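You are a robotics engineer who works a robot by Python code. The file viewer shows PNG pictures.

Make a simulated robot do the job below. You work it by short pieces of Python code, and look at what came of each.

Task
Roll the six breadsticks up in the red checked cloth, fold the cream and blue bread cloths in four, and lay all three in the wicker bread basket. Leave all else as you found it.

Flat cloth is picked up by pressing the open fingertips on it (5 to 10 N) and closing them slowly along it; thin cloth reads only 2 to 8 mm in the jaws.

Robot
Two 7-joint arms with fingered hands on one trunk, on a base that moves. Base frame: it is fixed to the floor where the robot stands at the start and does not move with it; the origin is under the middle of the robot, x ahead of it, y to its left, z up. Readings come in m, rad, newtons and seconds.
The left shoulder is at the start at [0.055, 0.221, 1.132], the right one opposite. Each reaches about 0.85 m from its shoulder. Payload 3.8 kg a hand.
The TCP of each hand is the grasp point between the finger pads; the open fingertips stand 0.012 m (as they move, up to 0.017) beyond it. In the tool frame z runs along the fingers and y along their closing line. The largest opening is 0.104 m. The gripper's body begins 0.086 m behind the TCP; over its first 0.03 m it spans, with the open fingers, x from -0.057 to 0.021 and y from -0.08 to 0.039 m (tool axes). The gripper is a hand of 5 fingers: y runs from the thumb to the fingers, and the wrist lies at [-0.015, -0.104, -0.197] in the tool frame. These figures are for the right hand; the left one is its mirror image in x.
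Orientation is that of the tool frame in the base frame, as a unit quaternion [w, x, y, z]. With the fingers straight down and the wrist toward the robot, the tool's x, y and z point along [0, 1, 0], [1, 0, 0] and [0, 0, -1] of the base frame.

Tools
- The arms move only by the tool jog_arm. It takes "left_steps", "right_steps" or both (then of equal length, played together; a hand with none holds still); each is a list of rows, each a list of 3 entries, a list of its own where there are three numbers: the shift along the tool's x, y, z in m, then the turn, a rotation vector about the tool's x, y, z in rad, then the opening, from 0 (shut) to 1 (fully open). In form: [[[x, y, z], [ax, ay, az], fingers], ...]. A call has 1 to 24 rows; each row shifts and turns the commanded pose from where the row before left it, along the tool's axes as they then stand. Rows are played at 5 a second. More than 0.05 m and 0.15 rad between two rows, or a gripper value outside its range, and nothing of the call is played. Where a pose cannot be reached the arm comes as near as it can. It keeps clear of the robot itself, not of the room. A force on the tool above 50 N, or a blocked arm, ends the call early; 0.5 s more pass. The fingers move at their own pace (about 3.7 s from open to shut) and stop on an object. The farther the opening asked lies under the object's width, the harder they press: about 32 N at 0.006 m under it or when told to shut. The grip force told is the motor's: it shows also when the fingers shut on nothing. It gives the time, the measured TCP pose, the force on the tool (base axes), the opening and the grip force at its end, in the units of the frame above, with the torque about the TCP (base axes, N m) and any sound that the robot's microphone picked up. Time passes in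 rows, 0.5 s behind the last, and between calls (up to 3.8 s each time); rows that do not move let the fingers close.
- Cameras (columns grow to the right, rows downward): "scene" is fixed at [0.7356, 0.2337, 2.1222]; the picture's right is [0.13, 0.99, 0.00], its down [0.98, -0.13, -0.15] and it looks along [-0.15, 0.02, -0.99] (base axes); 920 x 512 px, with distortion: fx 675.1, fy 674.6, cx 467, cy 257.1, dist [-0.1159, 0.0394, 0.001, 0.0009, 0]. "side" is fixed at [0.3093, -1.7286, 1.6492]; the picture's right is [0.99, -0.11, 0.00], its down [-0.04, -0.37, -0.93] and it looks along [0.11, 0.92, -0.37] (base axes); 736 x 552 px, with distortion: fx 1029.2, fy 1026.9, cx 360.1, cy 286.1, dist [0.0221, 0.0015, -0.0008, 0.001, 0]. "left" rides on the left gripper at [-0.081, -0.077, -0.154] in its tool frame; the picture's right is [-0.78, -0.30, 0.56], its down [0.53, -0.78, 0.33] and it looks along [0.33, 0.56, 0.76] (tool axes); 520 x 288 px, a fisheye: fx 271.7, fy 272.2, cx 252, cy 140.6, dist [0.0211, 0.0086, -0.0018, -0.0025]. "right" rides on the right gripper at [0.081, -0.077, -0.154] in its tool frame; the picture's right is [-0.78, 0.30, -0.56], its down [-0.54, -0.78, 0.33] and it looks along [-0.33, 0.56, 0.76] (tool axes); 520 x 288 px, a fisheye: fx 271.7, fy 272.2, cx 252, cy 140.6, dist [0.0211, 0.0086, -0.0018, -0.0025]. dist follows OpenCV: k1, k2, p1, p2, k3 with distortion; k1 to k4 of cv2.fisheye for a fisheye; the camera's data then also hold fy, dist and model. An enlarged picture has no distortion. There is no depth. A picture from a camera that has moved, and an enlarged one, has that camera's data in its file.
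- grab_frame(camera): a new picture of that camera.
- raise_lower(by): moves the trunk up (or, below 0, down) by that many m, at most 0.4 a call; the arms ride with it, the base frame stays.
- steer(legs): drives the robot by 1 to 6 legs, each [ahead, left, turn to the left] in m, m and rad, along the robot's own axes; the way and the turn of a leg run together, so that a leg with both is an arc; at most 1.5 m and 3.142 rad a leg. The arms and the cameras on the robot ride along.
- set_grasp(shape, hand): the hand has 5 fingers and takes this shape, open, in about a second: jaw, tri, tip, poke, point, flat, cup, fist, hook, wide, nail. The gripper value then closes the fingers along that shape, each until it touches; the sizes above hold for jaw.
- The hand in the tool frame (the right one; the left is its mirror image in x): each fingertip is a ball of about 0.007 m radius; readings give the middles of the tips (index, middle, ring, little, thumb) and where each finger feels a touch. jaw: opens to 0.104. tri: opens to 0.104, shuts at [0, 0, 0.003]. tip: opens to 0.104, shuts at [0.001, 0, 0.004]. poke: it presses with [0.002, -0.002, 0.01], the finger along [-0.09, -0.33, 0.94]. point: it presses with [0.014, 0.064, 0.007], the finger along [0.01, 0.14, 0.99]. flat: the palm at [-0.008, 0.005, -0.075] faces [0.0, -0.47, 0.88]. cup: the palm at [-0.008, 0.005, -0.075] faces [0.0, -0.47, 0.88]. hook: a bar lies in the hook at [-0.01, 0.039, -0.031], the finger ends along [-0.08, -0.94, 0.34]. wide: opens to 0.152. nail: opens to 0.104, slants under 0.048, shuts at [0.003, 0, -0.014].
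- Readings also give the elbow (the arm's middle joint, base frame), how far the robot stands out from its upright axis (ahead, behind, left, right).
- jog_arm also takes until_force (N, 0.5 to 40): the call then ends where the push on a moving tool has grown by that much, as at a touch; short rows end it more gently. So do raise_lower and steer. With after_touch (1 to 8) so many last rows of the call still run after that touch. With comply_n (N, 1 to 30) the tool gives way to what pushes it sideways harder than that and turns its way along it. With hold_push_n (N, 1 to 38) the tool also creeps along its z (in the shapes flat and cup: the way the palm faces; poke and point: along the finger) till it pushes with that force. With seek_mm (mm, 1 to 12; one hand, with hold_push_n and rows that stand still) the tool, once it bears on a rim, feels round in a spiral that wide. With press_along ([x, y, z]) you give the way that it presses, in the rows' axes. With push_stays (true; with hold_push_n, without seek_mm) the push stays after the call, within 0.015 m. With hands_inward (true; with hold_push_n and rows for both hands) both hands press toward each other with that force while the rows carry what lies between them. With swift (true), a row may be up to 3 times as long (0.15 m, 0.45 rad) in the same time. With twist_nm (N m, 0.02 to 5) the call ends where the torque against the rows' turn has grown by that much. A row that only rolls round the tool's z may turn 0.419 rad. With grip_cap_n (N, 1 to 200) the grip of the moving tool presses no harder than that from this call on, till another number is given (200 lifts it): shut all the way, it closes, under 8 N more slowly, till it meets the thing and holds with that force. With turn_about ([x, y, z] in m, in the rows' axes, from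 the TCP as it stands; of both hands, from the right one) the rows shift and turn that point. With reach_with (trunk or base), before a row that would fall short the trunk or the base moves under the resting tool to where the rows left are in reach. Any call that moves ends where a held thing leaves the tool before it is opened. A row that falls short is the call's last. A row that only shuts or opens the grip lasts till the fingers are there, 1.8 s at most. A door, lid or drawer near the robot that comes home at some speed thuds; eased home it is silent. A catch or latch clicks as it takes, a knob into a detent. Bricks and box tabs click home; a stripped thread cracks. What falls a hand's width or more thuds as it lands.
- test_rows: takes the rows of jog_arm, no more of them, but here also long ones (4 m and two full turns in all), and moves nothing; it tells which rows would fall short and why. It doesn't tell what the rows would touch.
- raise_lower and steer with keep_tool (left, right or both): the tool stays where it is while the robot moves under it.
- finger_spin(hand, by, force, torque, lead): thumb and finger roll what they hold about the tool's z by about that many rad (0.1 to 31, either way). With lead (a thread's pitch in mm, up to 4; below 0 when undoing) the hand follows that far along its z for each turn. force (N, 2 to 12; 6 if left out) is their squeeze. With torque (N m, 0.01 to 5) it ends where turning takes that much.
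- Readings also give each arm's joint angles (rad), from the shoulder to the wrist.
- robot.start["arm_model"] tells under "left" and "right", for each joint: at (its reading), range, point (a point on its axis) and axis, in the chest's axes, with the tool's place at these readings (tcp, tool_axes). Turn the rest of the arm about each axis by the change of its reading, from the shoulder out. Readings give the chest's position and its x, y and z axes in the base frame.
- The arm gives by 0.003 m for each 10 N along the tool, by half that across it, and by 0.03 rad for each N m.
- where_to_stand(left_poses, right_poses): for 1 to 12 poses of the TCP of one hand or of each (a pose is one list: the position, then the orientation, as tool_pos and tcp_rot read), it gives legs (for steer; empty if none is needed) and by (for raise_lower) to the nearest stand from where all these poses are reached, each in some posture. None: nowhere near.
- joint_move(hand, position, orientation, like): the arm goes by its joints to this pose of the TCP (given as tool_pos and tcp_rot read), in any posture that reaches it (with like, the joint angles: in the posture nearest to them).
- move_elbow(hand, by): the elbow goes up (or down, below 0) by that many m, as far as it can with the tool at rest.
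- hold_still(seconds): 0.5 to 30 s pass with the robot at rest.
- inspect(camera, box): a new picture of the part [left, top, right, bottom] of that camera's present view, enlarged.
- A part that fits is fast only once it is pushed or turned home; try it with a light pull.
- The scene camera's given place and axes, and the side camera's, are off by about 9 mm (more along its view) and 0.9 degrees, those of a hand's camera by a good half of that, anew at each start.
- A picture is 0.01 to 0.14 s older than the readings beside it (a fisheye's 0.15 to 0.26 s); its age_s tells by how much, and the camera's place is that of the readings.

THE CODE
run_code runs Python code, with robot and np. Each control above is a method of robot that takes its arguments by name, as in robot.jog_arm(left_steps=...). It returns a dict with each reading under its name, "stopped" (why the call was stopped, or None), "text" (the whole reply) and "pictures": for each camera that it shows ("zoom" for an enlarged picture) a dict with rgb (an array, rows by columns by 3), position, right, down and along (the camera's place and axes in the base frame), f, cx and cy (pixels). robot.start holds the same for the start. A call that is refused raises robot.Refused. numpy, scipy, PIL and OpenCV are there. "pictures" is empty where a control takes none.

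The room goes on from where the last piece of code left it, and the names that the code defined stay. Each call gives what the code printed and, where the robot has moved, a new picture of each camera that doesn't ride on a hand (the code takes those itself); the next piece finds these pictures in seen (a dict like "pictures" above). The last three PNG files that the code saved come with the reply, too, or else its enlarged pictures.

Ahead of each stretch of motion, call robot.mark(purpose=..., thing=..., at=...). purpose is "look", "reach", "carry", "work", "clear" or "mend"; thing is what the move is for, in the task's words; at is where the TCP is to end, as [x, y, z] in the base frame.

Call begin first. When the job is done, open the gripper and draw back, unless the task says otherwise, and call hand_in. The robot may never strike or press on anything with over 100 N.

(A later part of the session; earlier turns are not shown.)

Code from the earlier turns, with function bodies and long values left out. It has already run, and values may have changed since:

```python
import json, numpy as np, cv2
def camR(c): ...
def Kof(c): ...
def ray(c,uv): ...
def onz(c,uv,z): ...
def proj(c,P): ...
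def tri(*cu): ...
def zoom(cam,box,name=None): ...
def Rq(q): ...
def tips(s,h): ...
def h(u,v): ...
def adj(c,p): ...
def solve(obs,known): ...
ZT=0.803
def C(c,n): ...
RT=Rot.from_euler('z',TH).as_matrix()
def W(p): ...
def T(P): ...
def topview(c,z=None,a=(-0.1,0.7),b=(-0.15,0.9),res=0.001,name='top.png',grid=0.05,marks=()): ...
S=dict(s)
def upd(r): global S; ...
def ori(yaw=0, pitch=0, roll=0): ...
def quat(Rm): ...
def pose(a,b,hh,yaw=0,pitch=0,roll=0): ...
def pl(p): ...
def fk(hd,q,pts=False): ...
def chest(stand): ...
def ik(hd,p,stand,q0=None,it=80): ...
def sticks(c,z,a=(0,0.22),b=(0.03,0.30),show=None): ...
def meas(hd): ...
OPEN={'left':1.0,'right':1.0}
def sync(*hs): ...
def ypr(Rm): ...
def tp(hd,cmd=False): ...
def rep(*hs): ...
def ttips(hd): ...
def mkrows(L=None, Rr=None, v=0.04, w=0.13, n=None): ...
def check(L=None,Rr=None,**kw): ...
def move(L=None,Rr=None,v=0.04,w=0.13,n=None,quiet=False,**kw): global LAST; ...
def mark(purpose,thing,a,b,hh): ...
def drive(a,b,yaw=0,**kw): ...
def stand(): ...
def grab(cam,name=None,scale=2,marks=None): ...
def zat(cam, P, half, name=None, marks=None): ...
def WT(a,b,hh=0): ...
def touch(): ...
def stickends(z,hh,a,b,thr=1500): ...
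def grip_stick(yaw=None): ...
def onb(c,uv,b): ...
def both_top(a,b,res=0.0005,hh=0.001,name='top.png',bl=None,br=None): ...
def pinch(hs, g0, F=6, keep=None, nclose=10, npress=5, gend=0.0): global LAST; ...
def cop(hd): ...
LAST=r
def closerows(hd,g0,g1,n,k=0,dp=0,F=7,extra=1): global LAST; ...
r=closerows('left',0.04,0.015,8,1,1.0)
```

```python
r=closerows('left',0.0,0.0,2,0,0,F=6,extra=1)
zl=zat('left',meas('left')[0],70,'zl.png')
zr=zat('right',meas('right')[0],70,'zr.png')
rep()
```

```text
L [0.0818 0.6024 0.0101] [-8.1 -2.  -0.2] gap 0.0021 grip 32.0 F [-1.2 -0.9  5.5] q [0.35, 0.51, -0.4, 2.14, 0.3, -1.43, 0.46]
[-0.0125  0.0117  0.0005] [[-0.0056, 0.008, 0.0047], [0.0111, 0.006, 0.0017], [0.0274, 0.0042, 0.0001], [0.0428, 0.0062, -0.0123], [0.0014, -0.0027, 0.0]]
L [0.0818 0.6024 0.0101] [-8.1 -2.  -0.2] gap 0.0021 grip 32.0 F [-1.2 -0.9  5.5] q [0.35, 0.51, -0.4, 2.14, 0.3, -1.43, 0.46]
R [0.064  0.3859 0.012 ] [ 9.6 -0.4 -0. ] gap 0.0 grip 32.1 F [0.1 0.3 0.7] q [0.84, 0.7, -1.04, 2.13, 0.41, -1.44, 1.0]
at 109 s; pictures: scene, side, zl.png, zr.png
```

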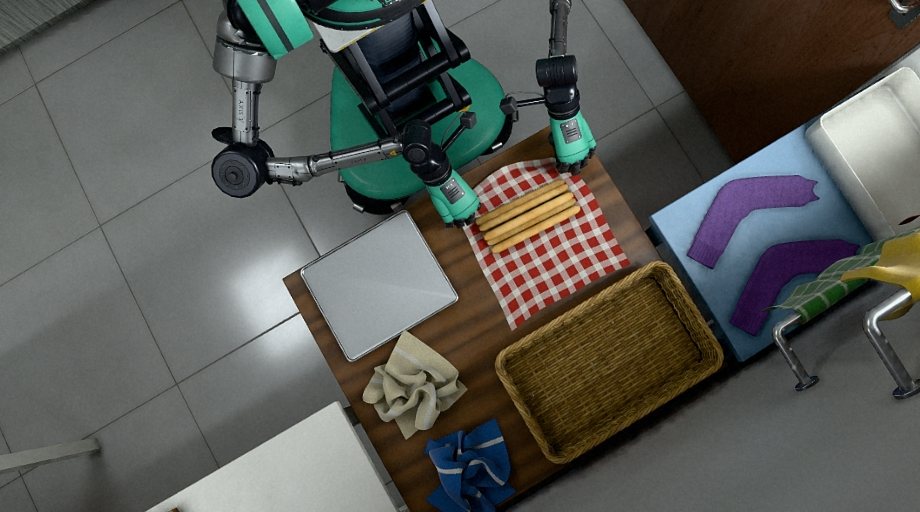

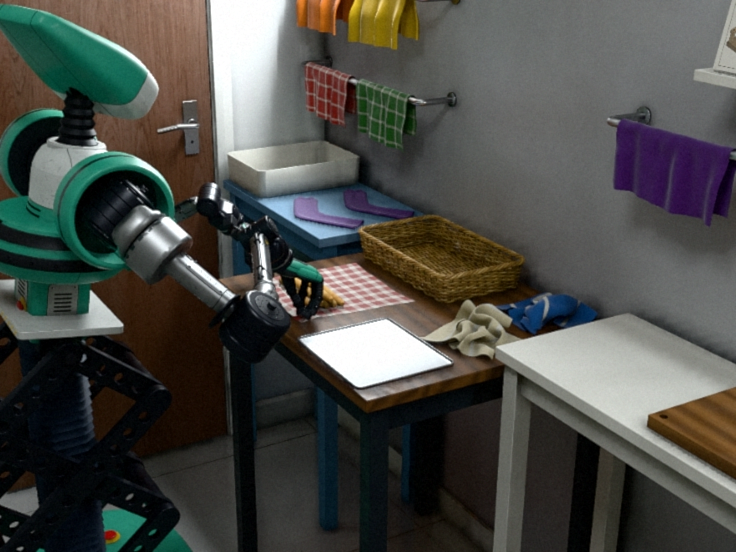

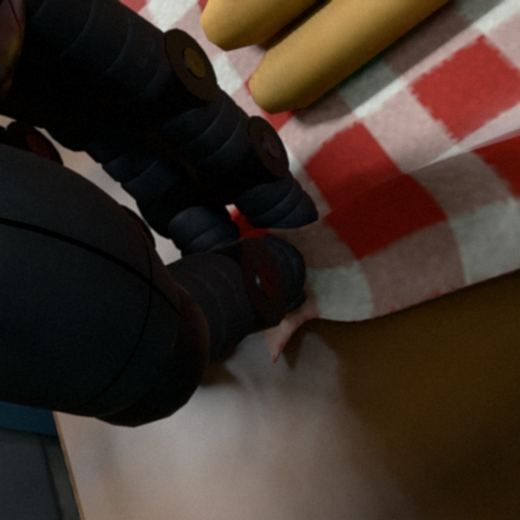

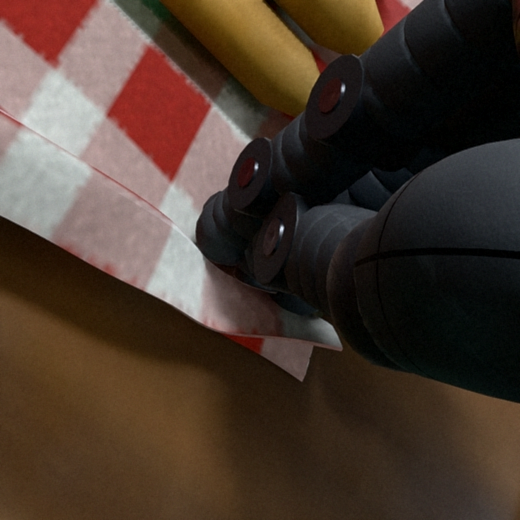

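```python
sync()
mark('work','red checked cloth',0.09,0.49,0.04)
r=move([(0.086,0.601,0.035,-8,0,0,0.0)],[(0.068,0.387,0.035,9,0,0,0.0)],n=[5])
cl=grab('left','l.png',2);cr=grab('right','r.png',2)
z=zat('side',WT(0.08,0.49,0.02),70,'z.png')
```

```text
L [0.086  0.601  0.0326] [-8.1  0.2  0. ] gap 0.0021 grip 32.3 F [-0.1  0.1 -0.1] q [0.43, 0.48, -0.4, 2.13, 0.34, -1.54, 0.45]
R [0.0686 0.3869 0.0349] [ 9.1 -0.3 -0.2] gap 0.0 grip 3.5 F [-0.1  0.1 -0.3] q [0.88, 0.69, -1.01, 2.14, 0.45, -1.49, 0.99]
at 111 s; pictures: scene, side, l.png, r.png, z.png
```

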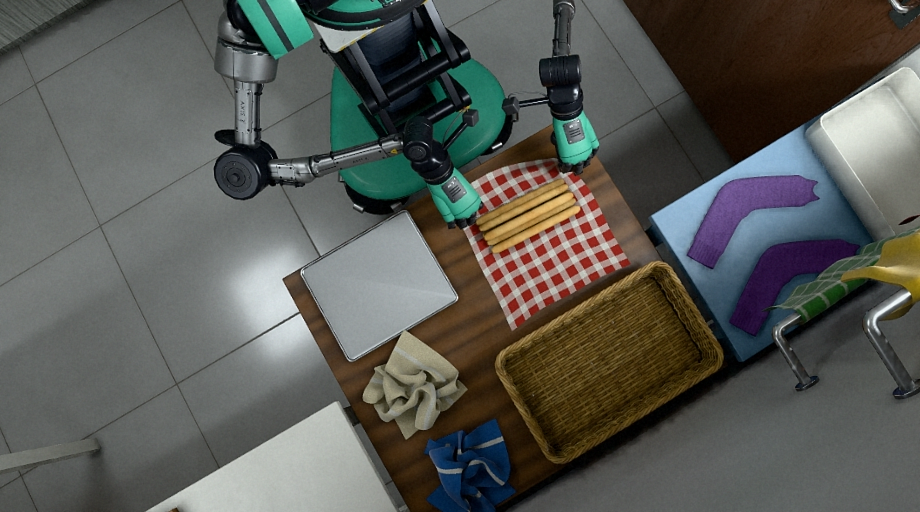

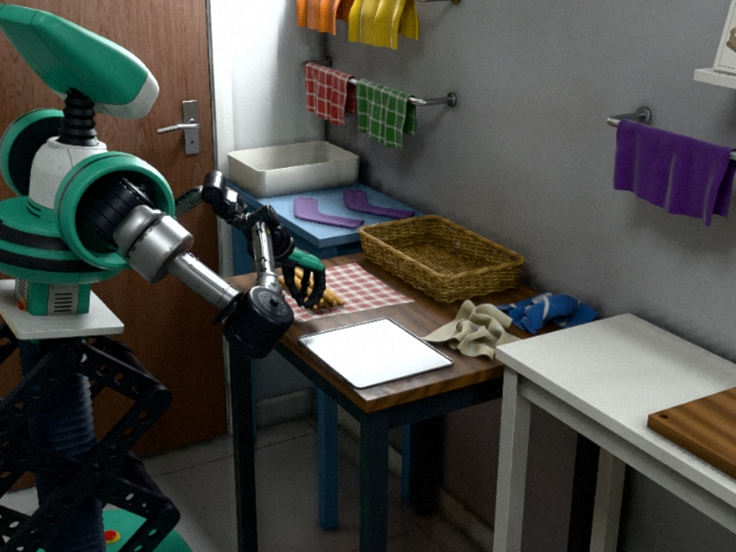

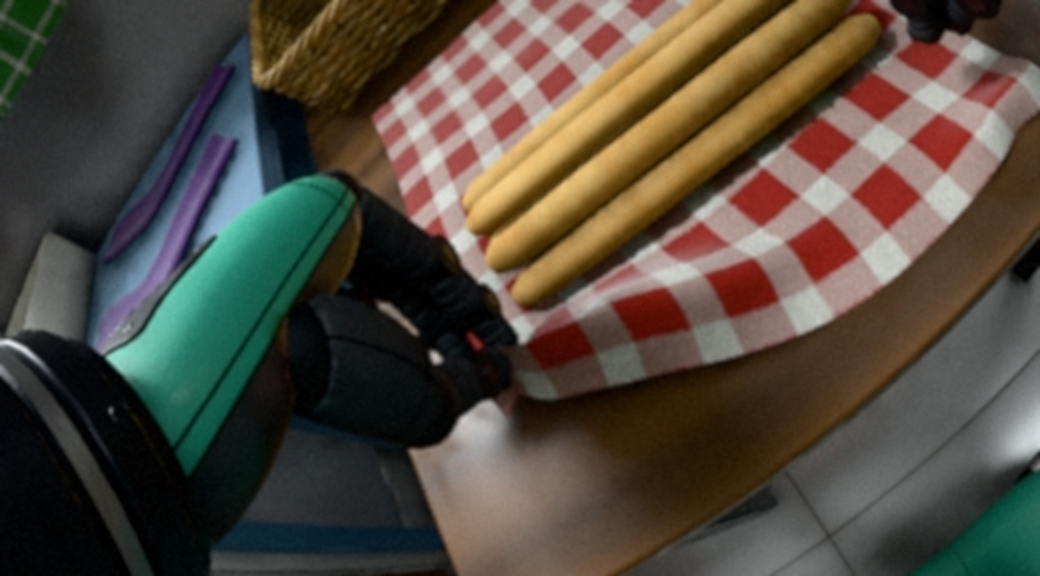

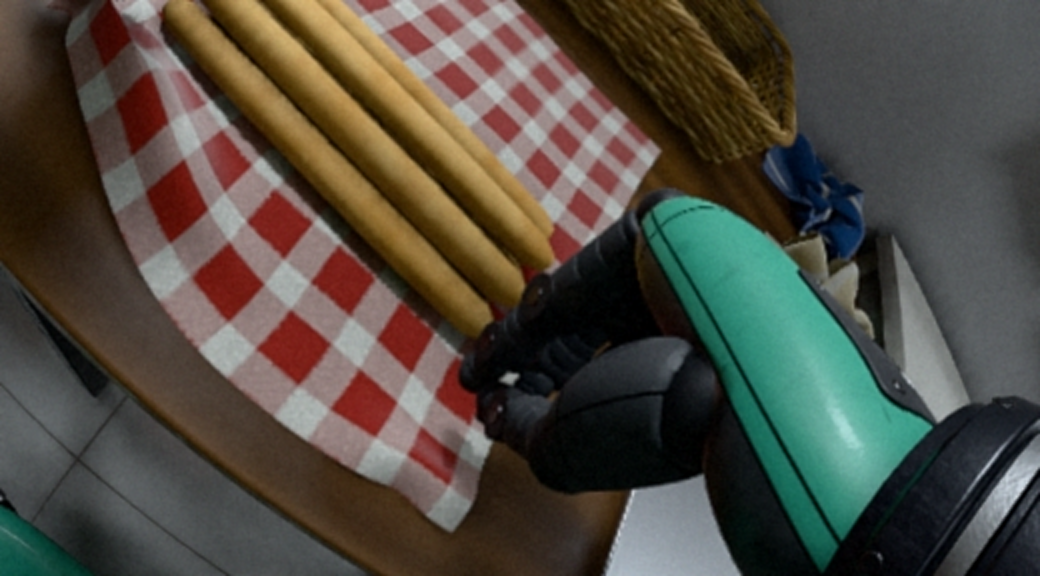

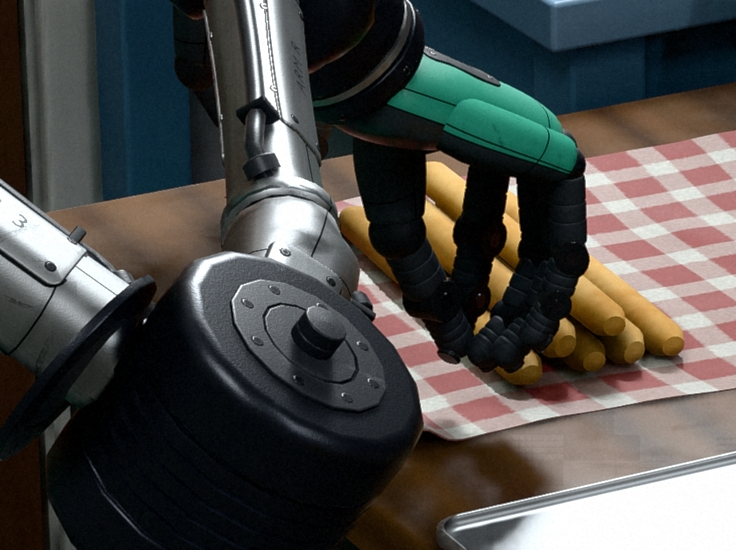

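```python
both_top((-0.01,0.2),None,0.0004,bl=(0.48,0.66),br=(0.33,0.51))
```

```text
at 115 s; pictures: top.png
```

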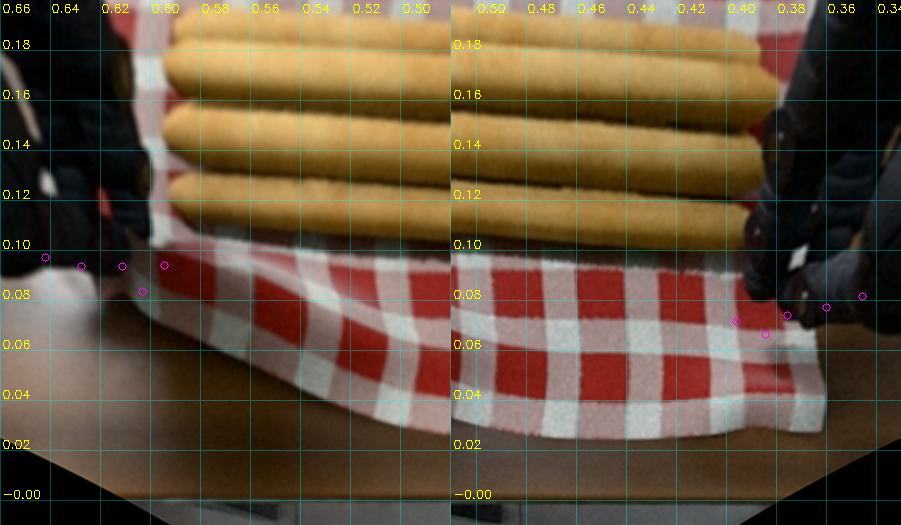

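```python
def pinch2(hs,g0,F=7,keep=None,dp=1.0,npress=5,rate=0.0032):
    global LAST
    rows={};nclose=int(np.ceil(g0/rate))
    for hd in hs:
        k=(keep or {}).get(hd,0)
        R_=[[[0,0,0],[0,0,0],g0/0.104]]*npress
        for i in range(1,nclose+1):
            g=g0*(1-i/nclose);on=g>0.011
            R_.append([[0,k*g0/2/nclose*on,0],[np.radians(dp)/nclose,0,0],(g if on else 0.0)/0.104])
            if not on: break
        R_+=[[[0,0,0],[0,0,0],0.0]]*3
        rows[hd+'_steps']=R_;OPEN[hd]=0.0
    r=upd(robot.jog_arm(**rows,hold_push_n=F));LAST=r
    if r['stopped']: print('STOPPED',r['stopped'])
    sync(*hs);rep(*hs)
    for hd in hs: print(cop(hd),S[hd+'_fingertips'])
    return r
mark('mend','red checked cloth',0.075,0.379,0.012)
r=move(Rr=[(0.062,0.379,0.022,0,-3,0,0.04),(0.062,0.379,0.0145,0,-3,0,0.04)],n=[7,2])
r=pinch2(['right'],0.04,7,{'right':1},npress=4)
zr=zat('right',meas('right')[0],70,'zr.png')
z=zat('side',WT(0.08,0.42,0.02),50,'z.png')
```

```text
R [0.0624 0.3791 0.0142] [ 0.  -2.9 -0.2] gap 0.0408 grip 0.0 F [ 0.1 -0.2 -0.1] q [0.81, 0.68, -1.04, 2.16, 0.28, -1.54, 1.15]
STOPPED stopped in row 15 (right hand): the held thing left the tool; the commanded pose is now the measured one
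R [0.0766 0.3791 0.0113] [-0.  -2.8 -0.2] gap 0.0 grip 0.1 F [0.1 0.1 4.8] q [0.82, 0.66, -1.03, 2.1, 0.29, -1.52, 1.13]
[-0.003  -0.0035 -0.0002] [[0.0059, 0.0091, 0.0043], [-0.0107, 0.0082, 0.0041], [-0.0278, 0.005, 0.0001], [-0.0431, 0.0043, -0.0116], [0.0, -0.0032, 0.0026]]
at 121 s; pictures: scene, side, zr.png, z.png
```

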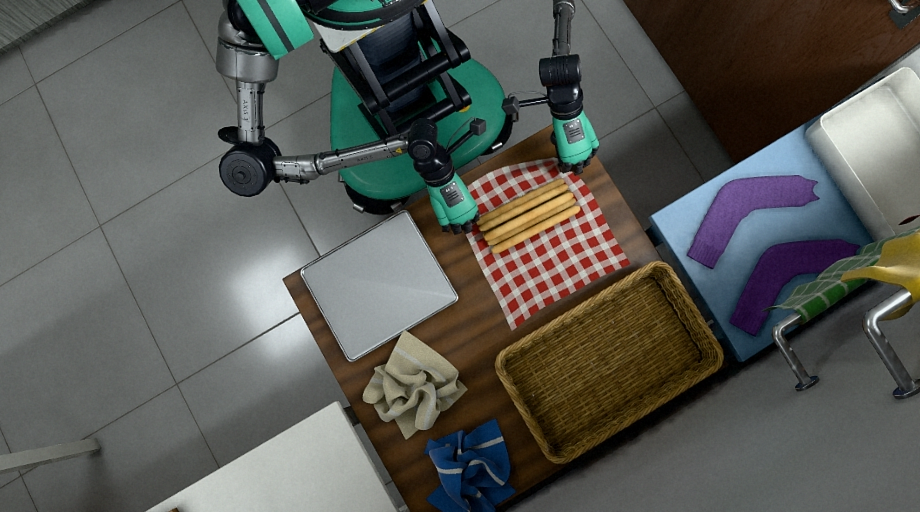

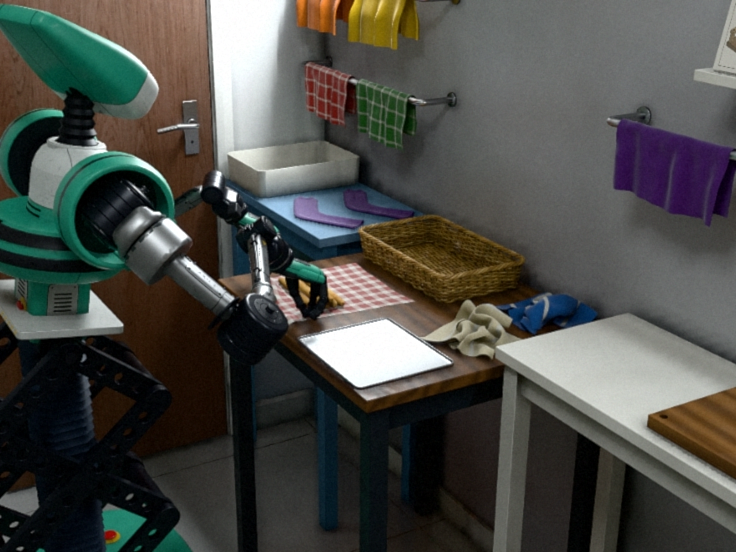

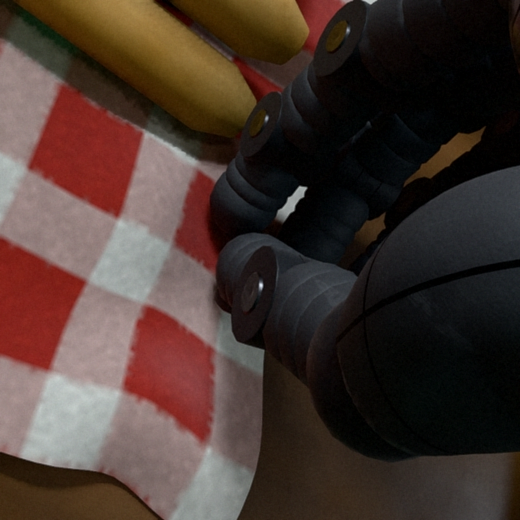

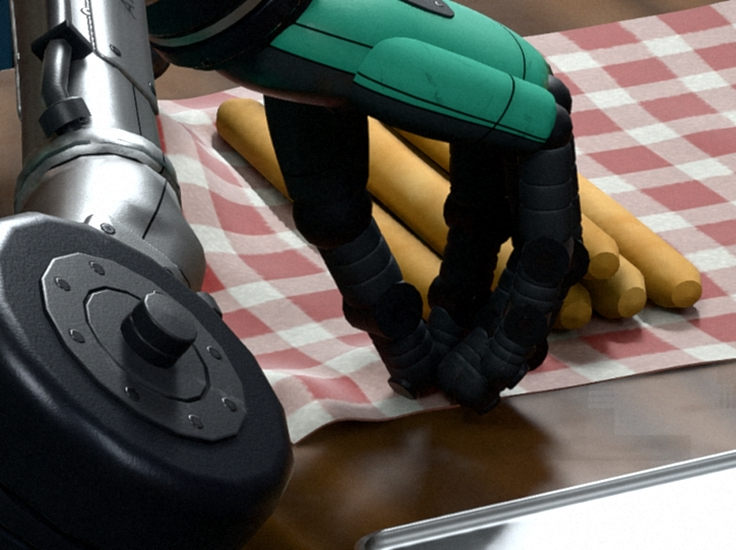

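```python
r=move(Rr=[(0.072,0.38,0.021,0,-3,0,0.0),(0.058,0.383,0.021,2,-3,0,0.042)],n=[2,7])
c=grab('right');topview(c,ZT+0.001,(-0.01,0.15),(0.33,0.47),0.0003,'top.png',0.01,marks=ttips('right'))
print(ttips('right'))
z=zat('side',WT(0.06,0.38,0.01),40,'z.png')
```

```text
R [0.0572 0.3825 0.0182] [ 2.1 -2.9 -0.2] gap 0.0421 grip 0.1 F [ 0.3 -0.3 -0.1] q [0.81, 0.68, -1.04, 2.18, 0.29, -1.54, 1.12]
[[0.0859 0.3892 0.0158]
 [0.0859 0.3724 0.0154]
 [0.0855 0.3568 0.0184]
 [0.0891 0.3419 0.0314]
 [0.0285 0.3804 0.0136]]
at 126 s; pictures: scene, side, top.png, z.png
```

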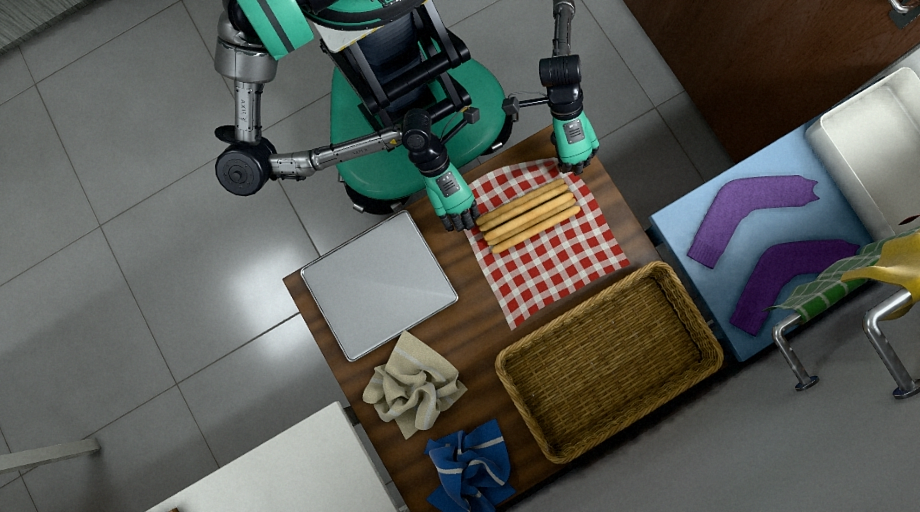

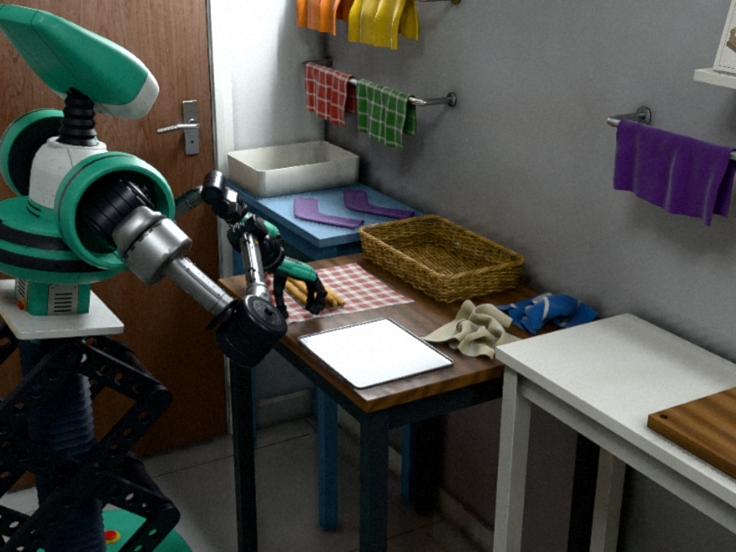

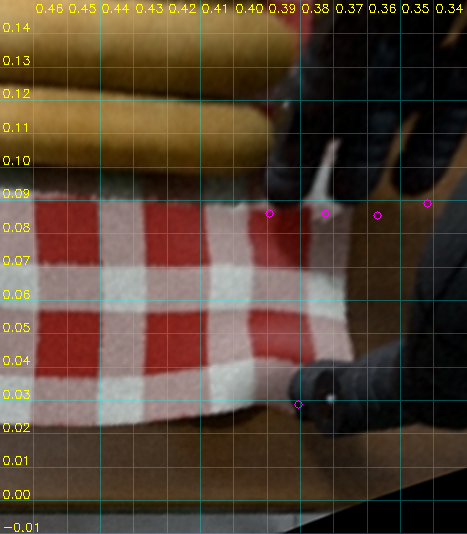

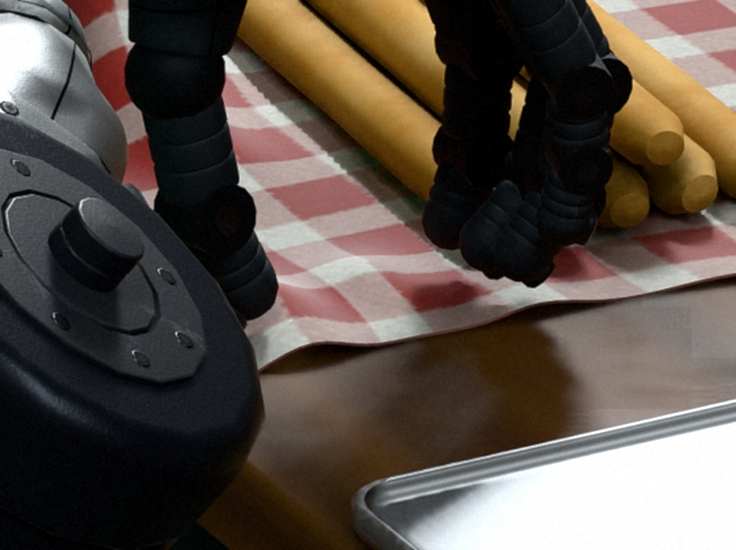

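```python
r=move(Rr=[(0.0555,0.383,0.0145,2,-3,0,0.042)],n=[2])
def press(hs,g,F=7,n=4):
    global LAST
    r=upd(robot.jog_arm(**{hd+'_steps':[[[0,0,0],[0,0,0],g/0.104]]*n for hd in hs},hold_push_n=F));LAST=r;sync(*hs);rep(*hs)
    for hd in hs: print(cop(hd),S[hd+'_fingertips']);OPEN[hd]=g/0.104
    touch()
press(['right'],0.042)
r=closerows('right',0.042,0.024,6,1,0.5,extra=0);touch()
zr=zat('right',meas('right')[0],70,'zr.png')
z=zat('side',WT(0.06,0.38,0.01),40,'z.png')
```

```text
R [0.0548 0.383  0.0125] [ 2.1 -2.8 -0.1] gap 0.0424 grip 0.1 F [ 0.2 -0.3  2. ] q [0.79, 0.68, -1.04, 2.18, 0.27, -1.53, 1.13]
R [0.055  0.3829 0.0128] [ 2.1 -2.6 -0.1] gap 0.0408 grip 0.1 F [-0.1 -1.   7.4] q [0.8, 0.68, -1.04, 2.18, 0.28, -1.53, 1.12]
[ 0.0075 -0.0382 -0.0018] [[0.0056, 0.0288, 0.0038], [-0.0111, 0.0282, 0.0043], [-0.0267, 0.0273, 0.0013], [-0.0418, 0.031, -0.0115], [0.0001, -0.0289, 0.0022]]
['right_touch: [-, -, -, -, [0.0028, -0.0328, 0.0116]]']
R [0.0651 0.3839 0.0103] [ 2.  -2.8  0.3] gap 0.0221 grip 0.1 F [ 2.3  0.3 10.1] q [0.8, 0.67, -1.03, 2.14, 0.28, -1.5, 1.11]
[ 0.0063 -0.0134 -0.0006] [[0.0056, 0.0172, 0.0035], [-0.0106, 0.0178, 0.0035], [-0.0271, 0.0204, 0.0007], [-0.0427, 0.0209, -0.0128], [0.0008, -0.0117, 0.002]]
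[]
at 133 s; pictures: scene, side, zr.png, z.png
```

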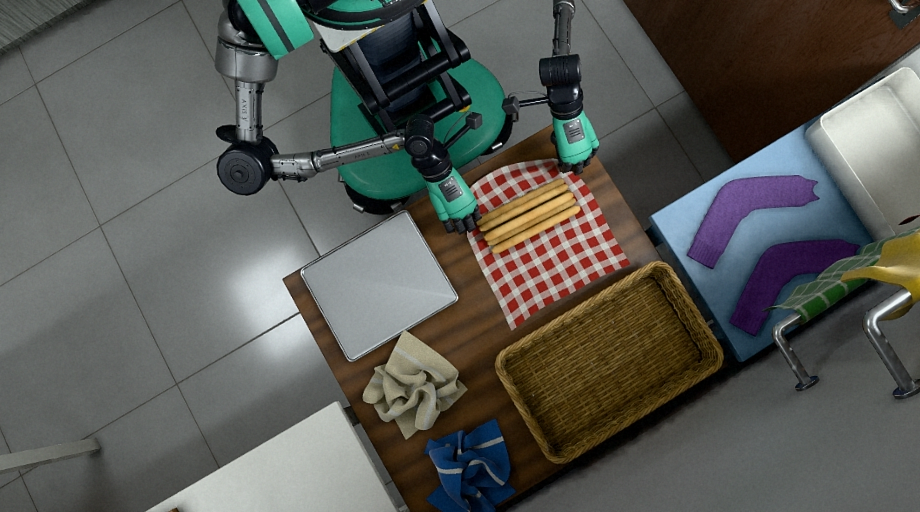

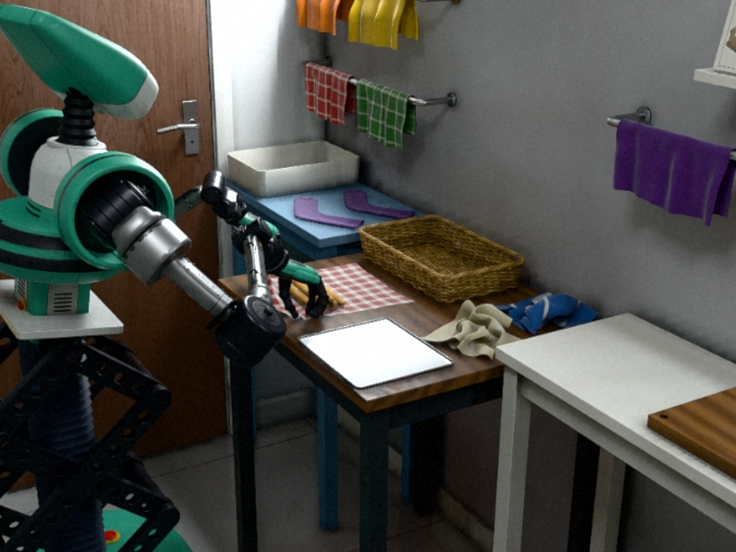

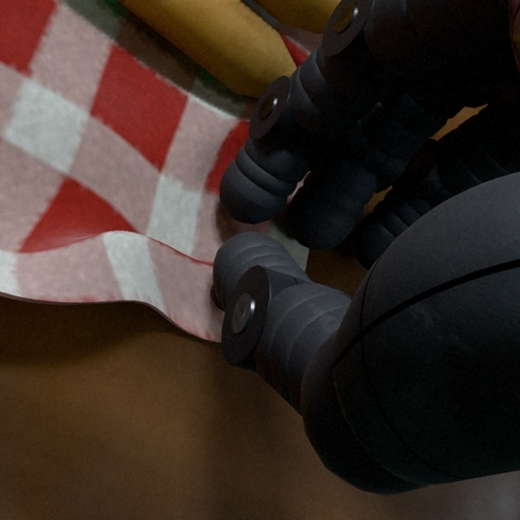

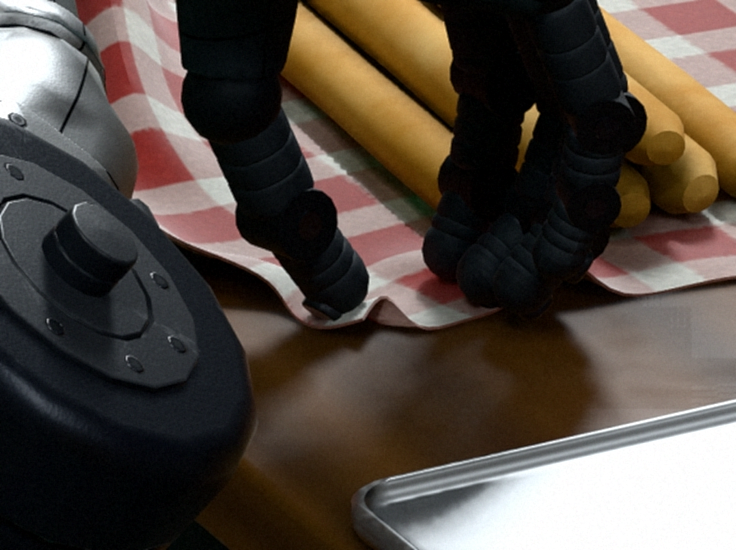

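```python
r=upd(robot.jog_arm(right_steps=[[[0,0,0],[np.radians(1.1),0,0],0.024/0.104]]*2,hold_push_n=8));LAST=r;sync('right');rep('right');print(cop('right'))
r=closerows('right',0.024,0.012,4,0.5,0.0,F=8,extra=0);touch()
zr=zat('right',meas('right')[0],70,'zr.png')
z=zat('side',WT(0.06,0.38,0.01),40,'z.png')
```

```text
R [0.0652 0.3834 0.012 ] [ 2.  -0.3  0.2] gap 0.0255 grip 0.0 F [ 1.6 -0.4  5.6] q [0.82, 0.66, -1.02, 2.12, 0.34, -1.53, 1.09]
[ 0.0083 -0.0178 -0.0001]
STOPPED stopped in row 4 (right hand): the held thing left the tool; the commanded pose is now the measured one
R [0.0681 0.3834 0.0109] [ 2.1 -0.7  0.2] gap 0.0112 grip 0.1 F [-0.1 -0.2  4.8] q [0.82, 0.66, -1.02, 2.11, 0.33, -1.52, 1.09]
[ 0.0092 -0.0049 -0.    ] [[0.0061, 0.0115, 0.0028], [-0.0107, 0.0115, 0.0026], [-0.0278, 0.0138, 0.0002], [-0.0427, 0.0148, -0.0121], [-0.0003, -0.0099, 0.0018]]
[]
at 141 s; pictures: scene, side, zr.png, z.png
```

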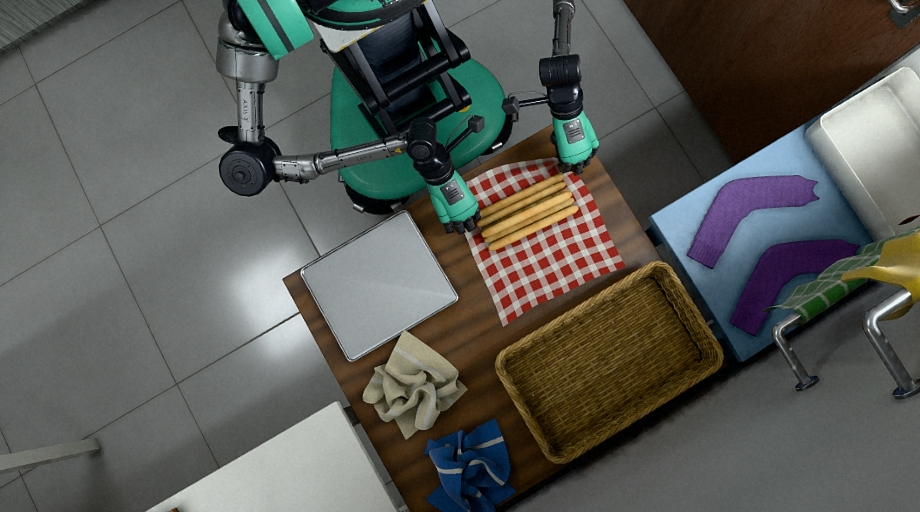

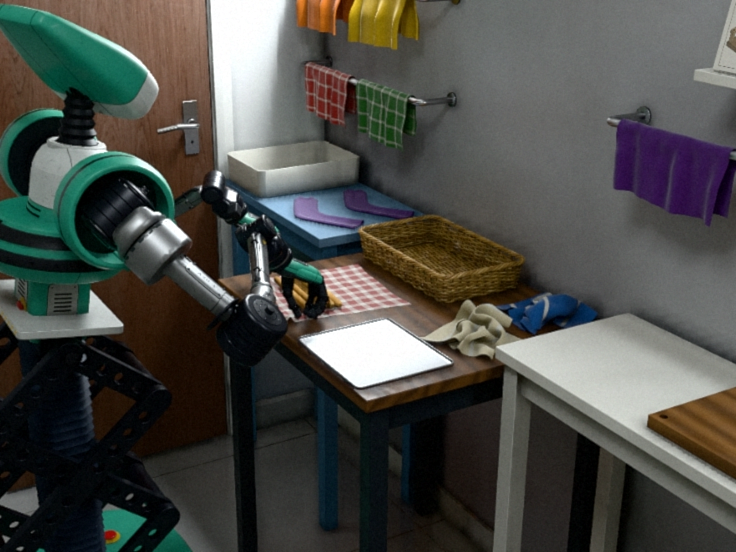

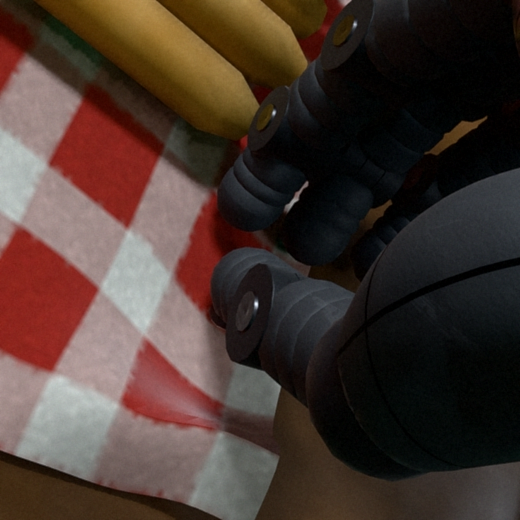

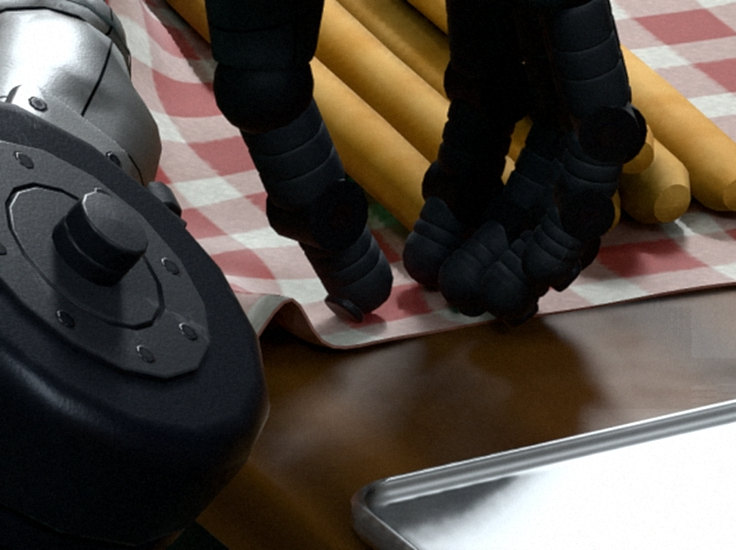

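```python
mark('mend','red checked cloth',0.02,0.41,0.04)
r=move([(0.087,0.601,0.04,-9,0,0,0.0),(0.092,0.603,0.055,-12,5,0,0.0)],[(0.066,0.383,0.03,3,-3,0,0.012),(0.02,0.40,0.045,12,-15,0,0.04)],n=[2,6])
cl=grab('left','l.png',2);cr=grab('right','r.png',2)
z=zat('scene',WT(0.12,0.49,0.0),130)
topview(z,ZT+0.002,(-0.05,0.35),(0.3,0.7),0.0005)
```

```text
L [0.0916 0.6034 0.0527] [-12.2   5.1   0.1] gap 0.0021 grip 32.5 F [-0.  -0.1 -0.2] q [0.55, 0.47, -0.39, 2.06, 0.46, -1.65, 0.36]
R [0.0192 0.3998 0.0436] [ 11.8 -15.1  -0. ] gap 0.0377 grip 0.0 F [0.2 0.  0. ] q [0.71, 0.79, -1.1, 2.4, 0.05, -1.41, 1.12]
at 144 s; pictures: scene, side, l.png, r.png, top.png
```

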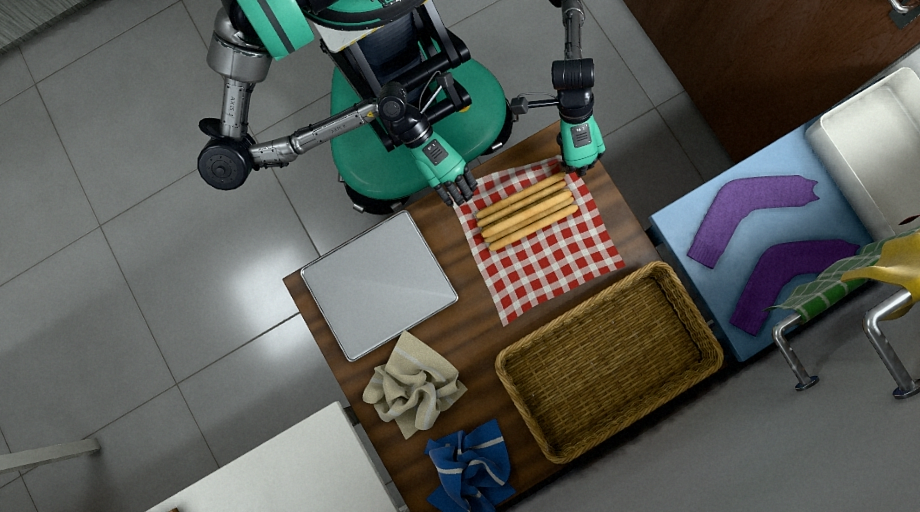

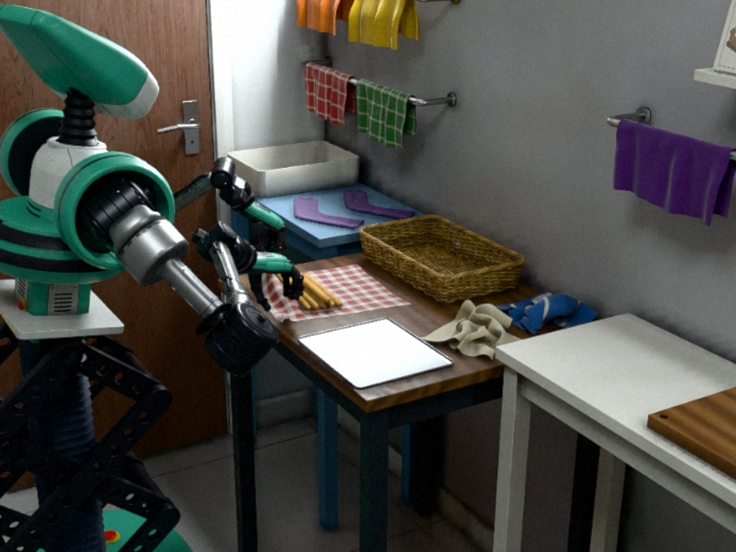

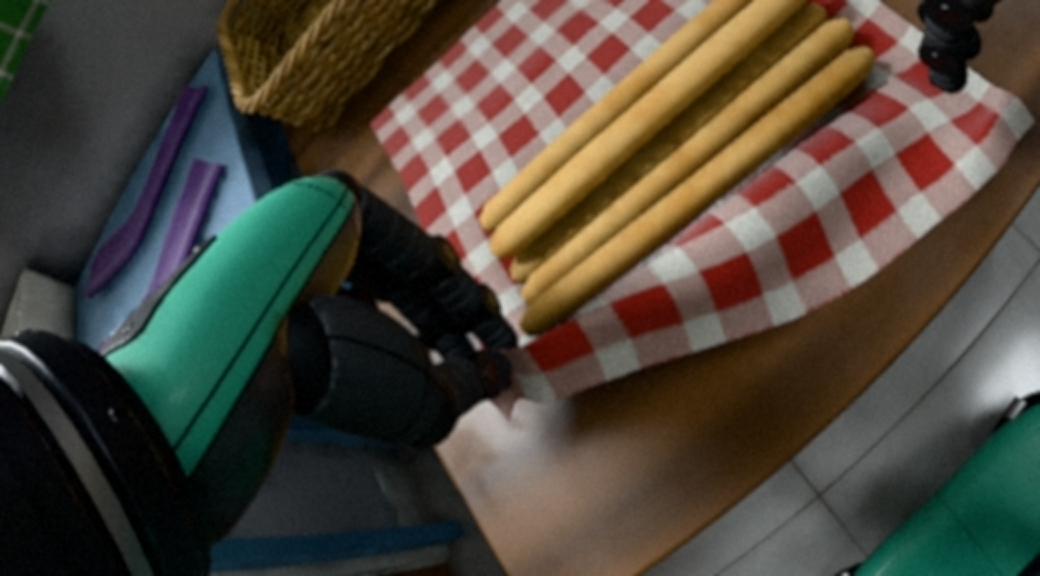

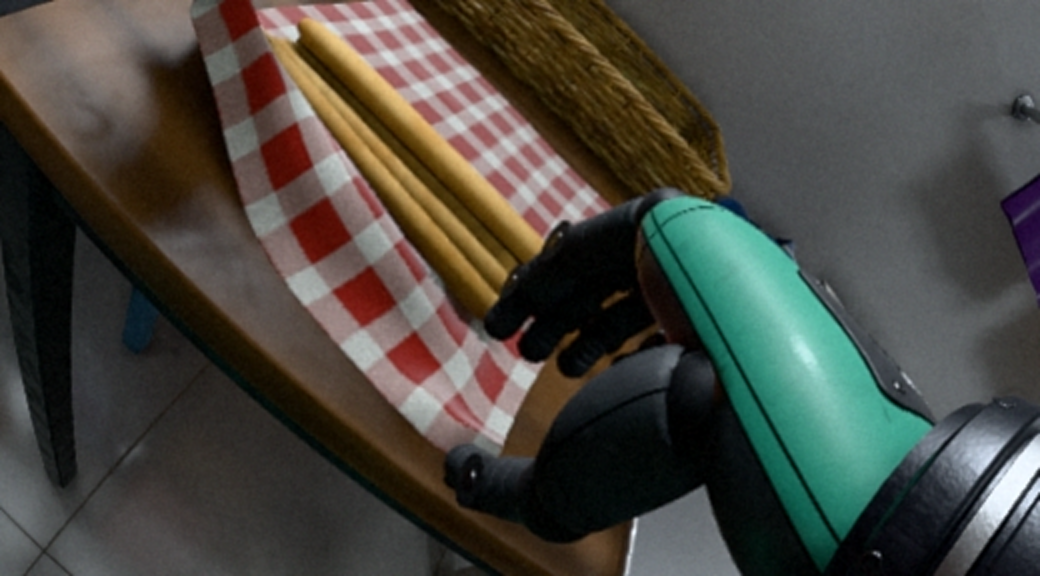

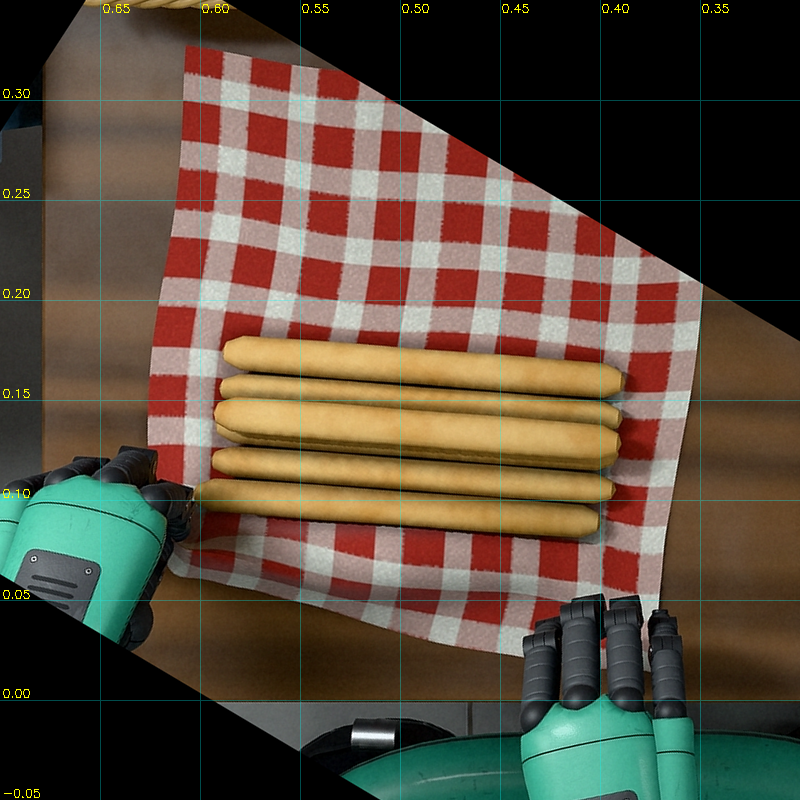

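```python
def fromtop(c,a,b,h0=0.002): return proj(c,WT(a,b,h0))
def TT(P): t=T(P);t[2]-=ZT;return t
E=[((0.577,0.056),(622,379),None),((0.544,0.048),(712,345),(228,142)),((0.511,0.039),(794,319),(255,228)),((0.477,0.030),(864,280),(297,297)),((0.443,0.024),(926,230),(349,357))]
for (b,a),ul,ur in E:
    o=[(z,fromtop(z,a,b)),(cl,h(*ul))]
    X,e=tri(*o);print(TT(X),e, (TT(tri(o[0],(cr,h(*ur)))[0]),tri(o[0],(cr,h(*ur)))[1]) if ur else '')
zs=zat('side',WT(0.06,0.45,0.02),50,'z.png')
zr=zoom('right',[90,40,290,250],'zr.png')
```

```text
[0.0613 0.573  0.0269] [0.0021, 0.0021] 
[0.0509 0.542  0.0143] [0.0008, 0.0008] (array([0.0512, 0.5405, 0.0163]), [0.0004, 0.0004])
[ 0.0389  0.5119 -0.0002] [0.0006, 0.0006] (array([0.0394, 0.509 , 0.0026]), [0.0019, 0.0019])
[ 0.0296  0.4794 -0.0055] [0.0017, 0.0017] (array([0.0296, 0.4762, 0.0003]), [0.0011, 0.0011])
[ 0.0239  0.4454 -0.0064] [0.0021, 0.0021] (array([0.0237, 0.4438, 0.0002]), [0.0005, 0.0005])
at 148 s; pictures: z.png, zr.png
```

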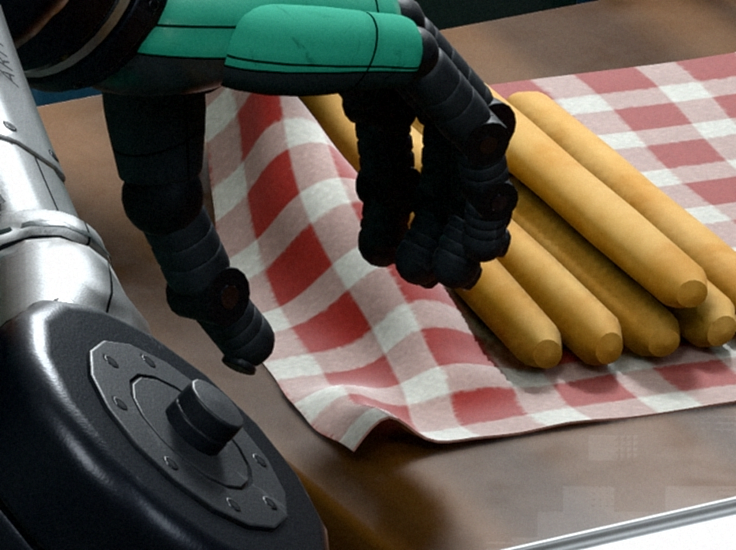

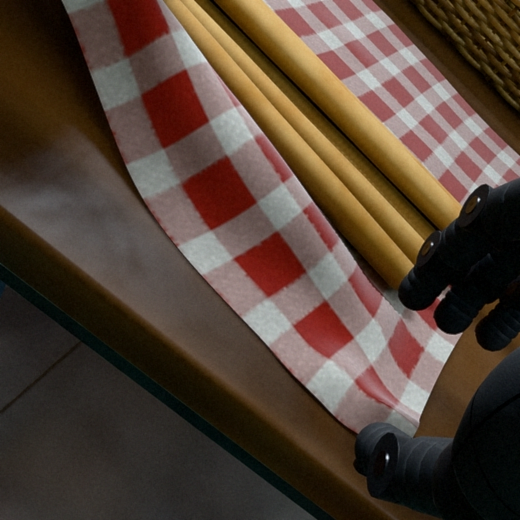

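```python
def tipspose(tb,sep,pitch,yaw):
    # tb: thumb ball (a,b,h); sep: distance between ball centres -> waypoint
    Rm=RT.T@ori(yaw,pitch,0);p=np.array(tb)-Rm@np.array([0,-sep/2,0.003])
    return (p[0],p[1],p[2],yaw,pitch,0,max(0,sep-0.014))
mark('mend','red checked cloth',0.06,0.43,0.018)
w0=tipspose((0.029,0.425,0.0115),0.055,-12,4);print(w0)
up=list(w0);up[2]+=0.012
Lw=[(0.092,0.603,0.055,-19,5,0,0.0),(0.092,0.603,0.055,-22,5,0,0.0)]
check(Lw,[tuple(up),w0],n=[4,2])
r=move(Lw,[tuple(up),w0],n=[4,2])
press(['right'],w0[6],8,4)
print(ttips('right'))
zr=zat('right',meas('right')[0],80,'zr.png')
z=zat('side',WT(0.06,0.42,0.015),45,'z.png')
```

```text
(np.float64(0.05521131857918288), np.float64(0.42683287394507796), np.float64(0.020152014299689797), 4, -12, 0, 0.041)
6 rows: every row is in reach
left 
L [0.0919 0.6032 0.0526] [-22.2   5.    0. ] gap 0.0021 grip 32.0 F [ 0.2 -0.2  0. ] q [0.56, 0.5, -0.38, 2.04, 0.59, -1.6, 0.2]
R [0.055  0.4264 0.019 ] [  4.  -12.   -0.1] gap 0.0395 grip 0.0 F [-0.1 -0.4  0.2] q [0.77, 0.58, -1.13, 2.18, 0.02, -1.52, 1.17]
R [0.0552 0.4266 0.0173] [  4.  -12.   -0.1] gap 0.0408 grip 0.1 F [-1.3 -0.4  7. ] q [0.76, 0.58, -1.13, 2.18, 0.02, -1.51, 1.17]
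[ 0.0041 -0.0262 -0.0056] [[0.0057, 0.0271, 0.004], [-0.0125, 0.0282, 0.0034], [-0.0269, 0.0281, 0.0008], [-0.0429, 0.0292, -0.0114], [0.0, -0.0277, 0.0031]]
['right_touch: [-, [-0.0114, 0.0316, 0.0105], -, -, -]']
[[0.082  0.4342 0.019 ]
 [0.0843 0.4161 0.0199]
 [0.0846 0.4017 0.0224]
 [0.0843 0.3857 0.0346]
 [0.0288 0.4247 0.0085]]
at 151 s; pictures: scene, side, zr.png, z.png
```

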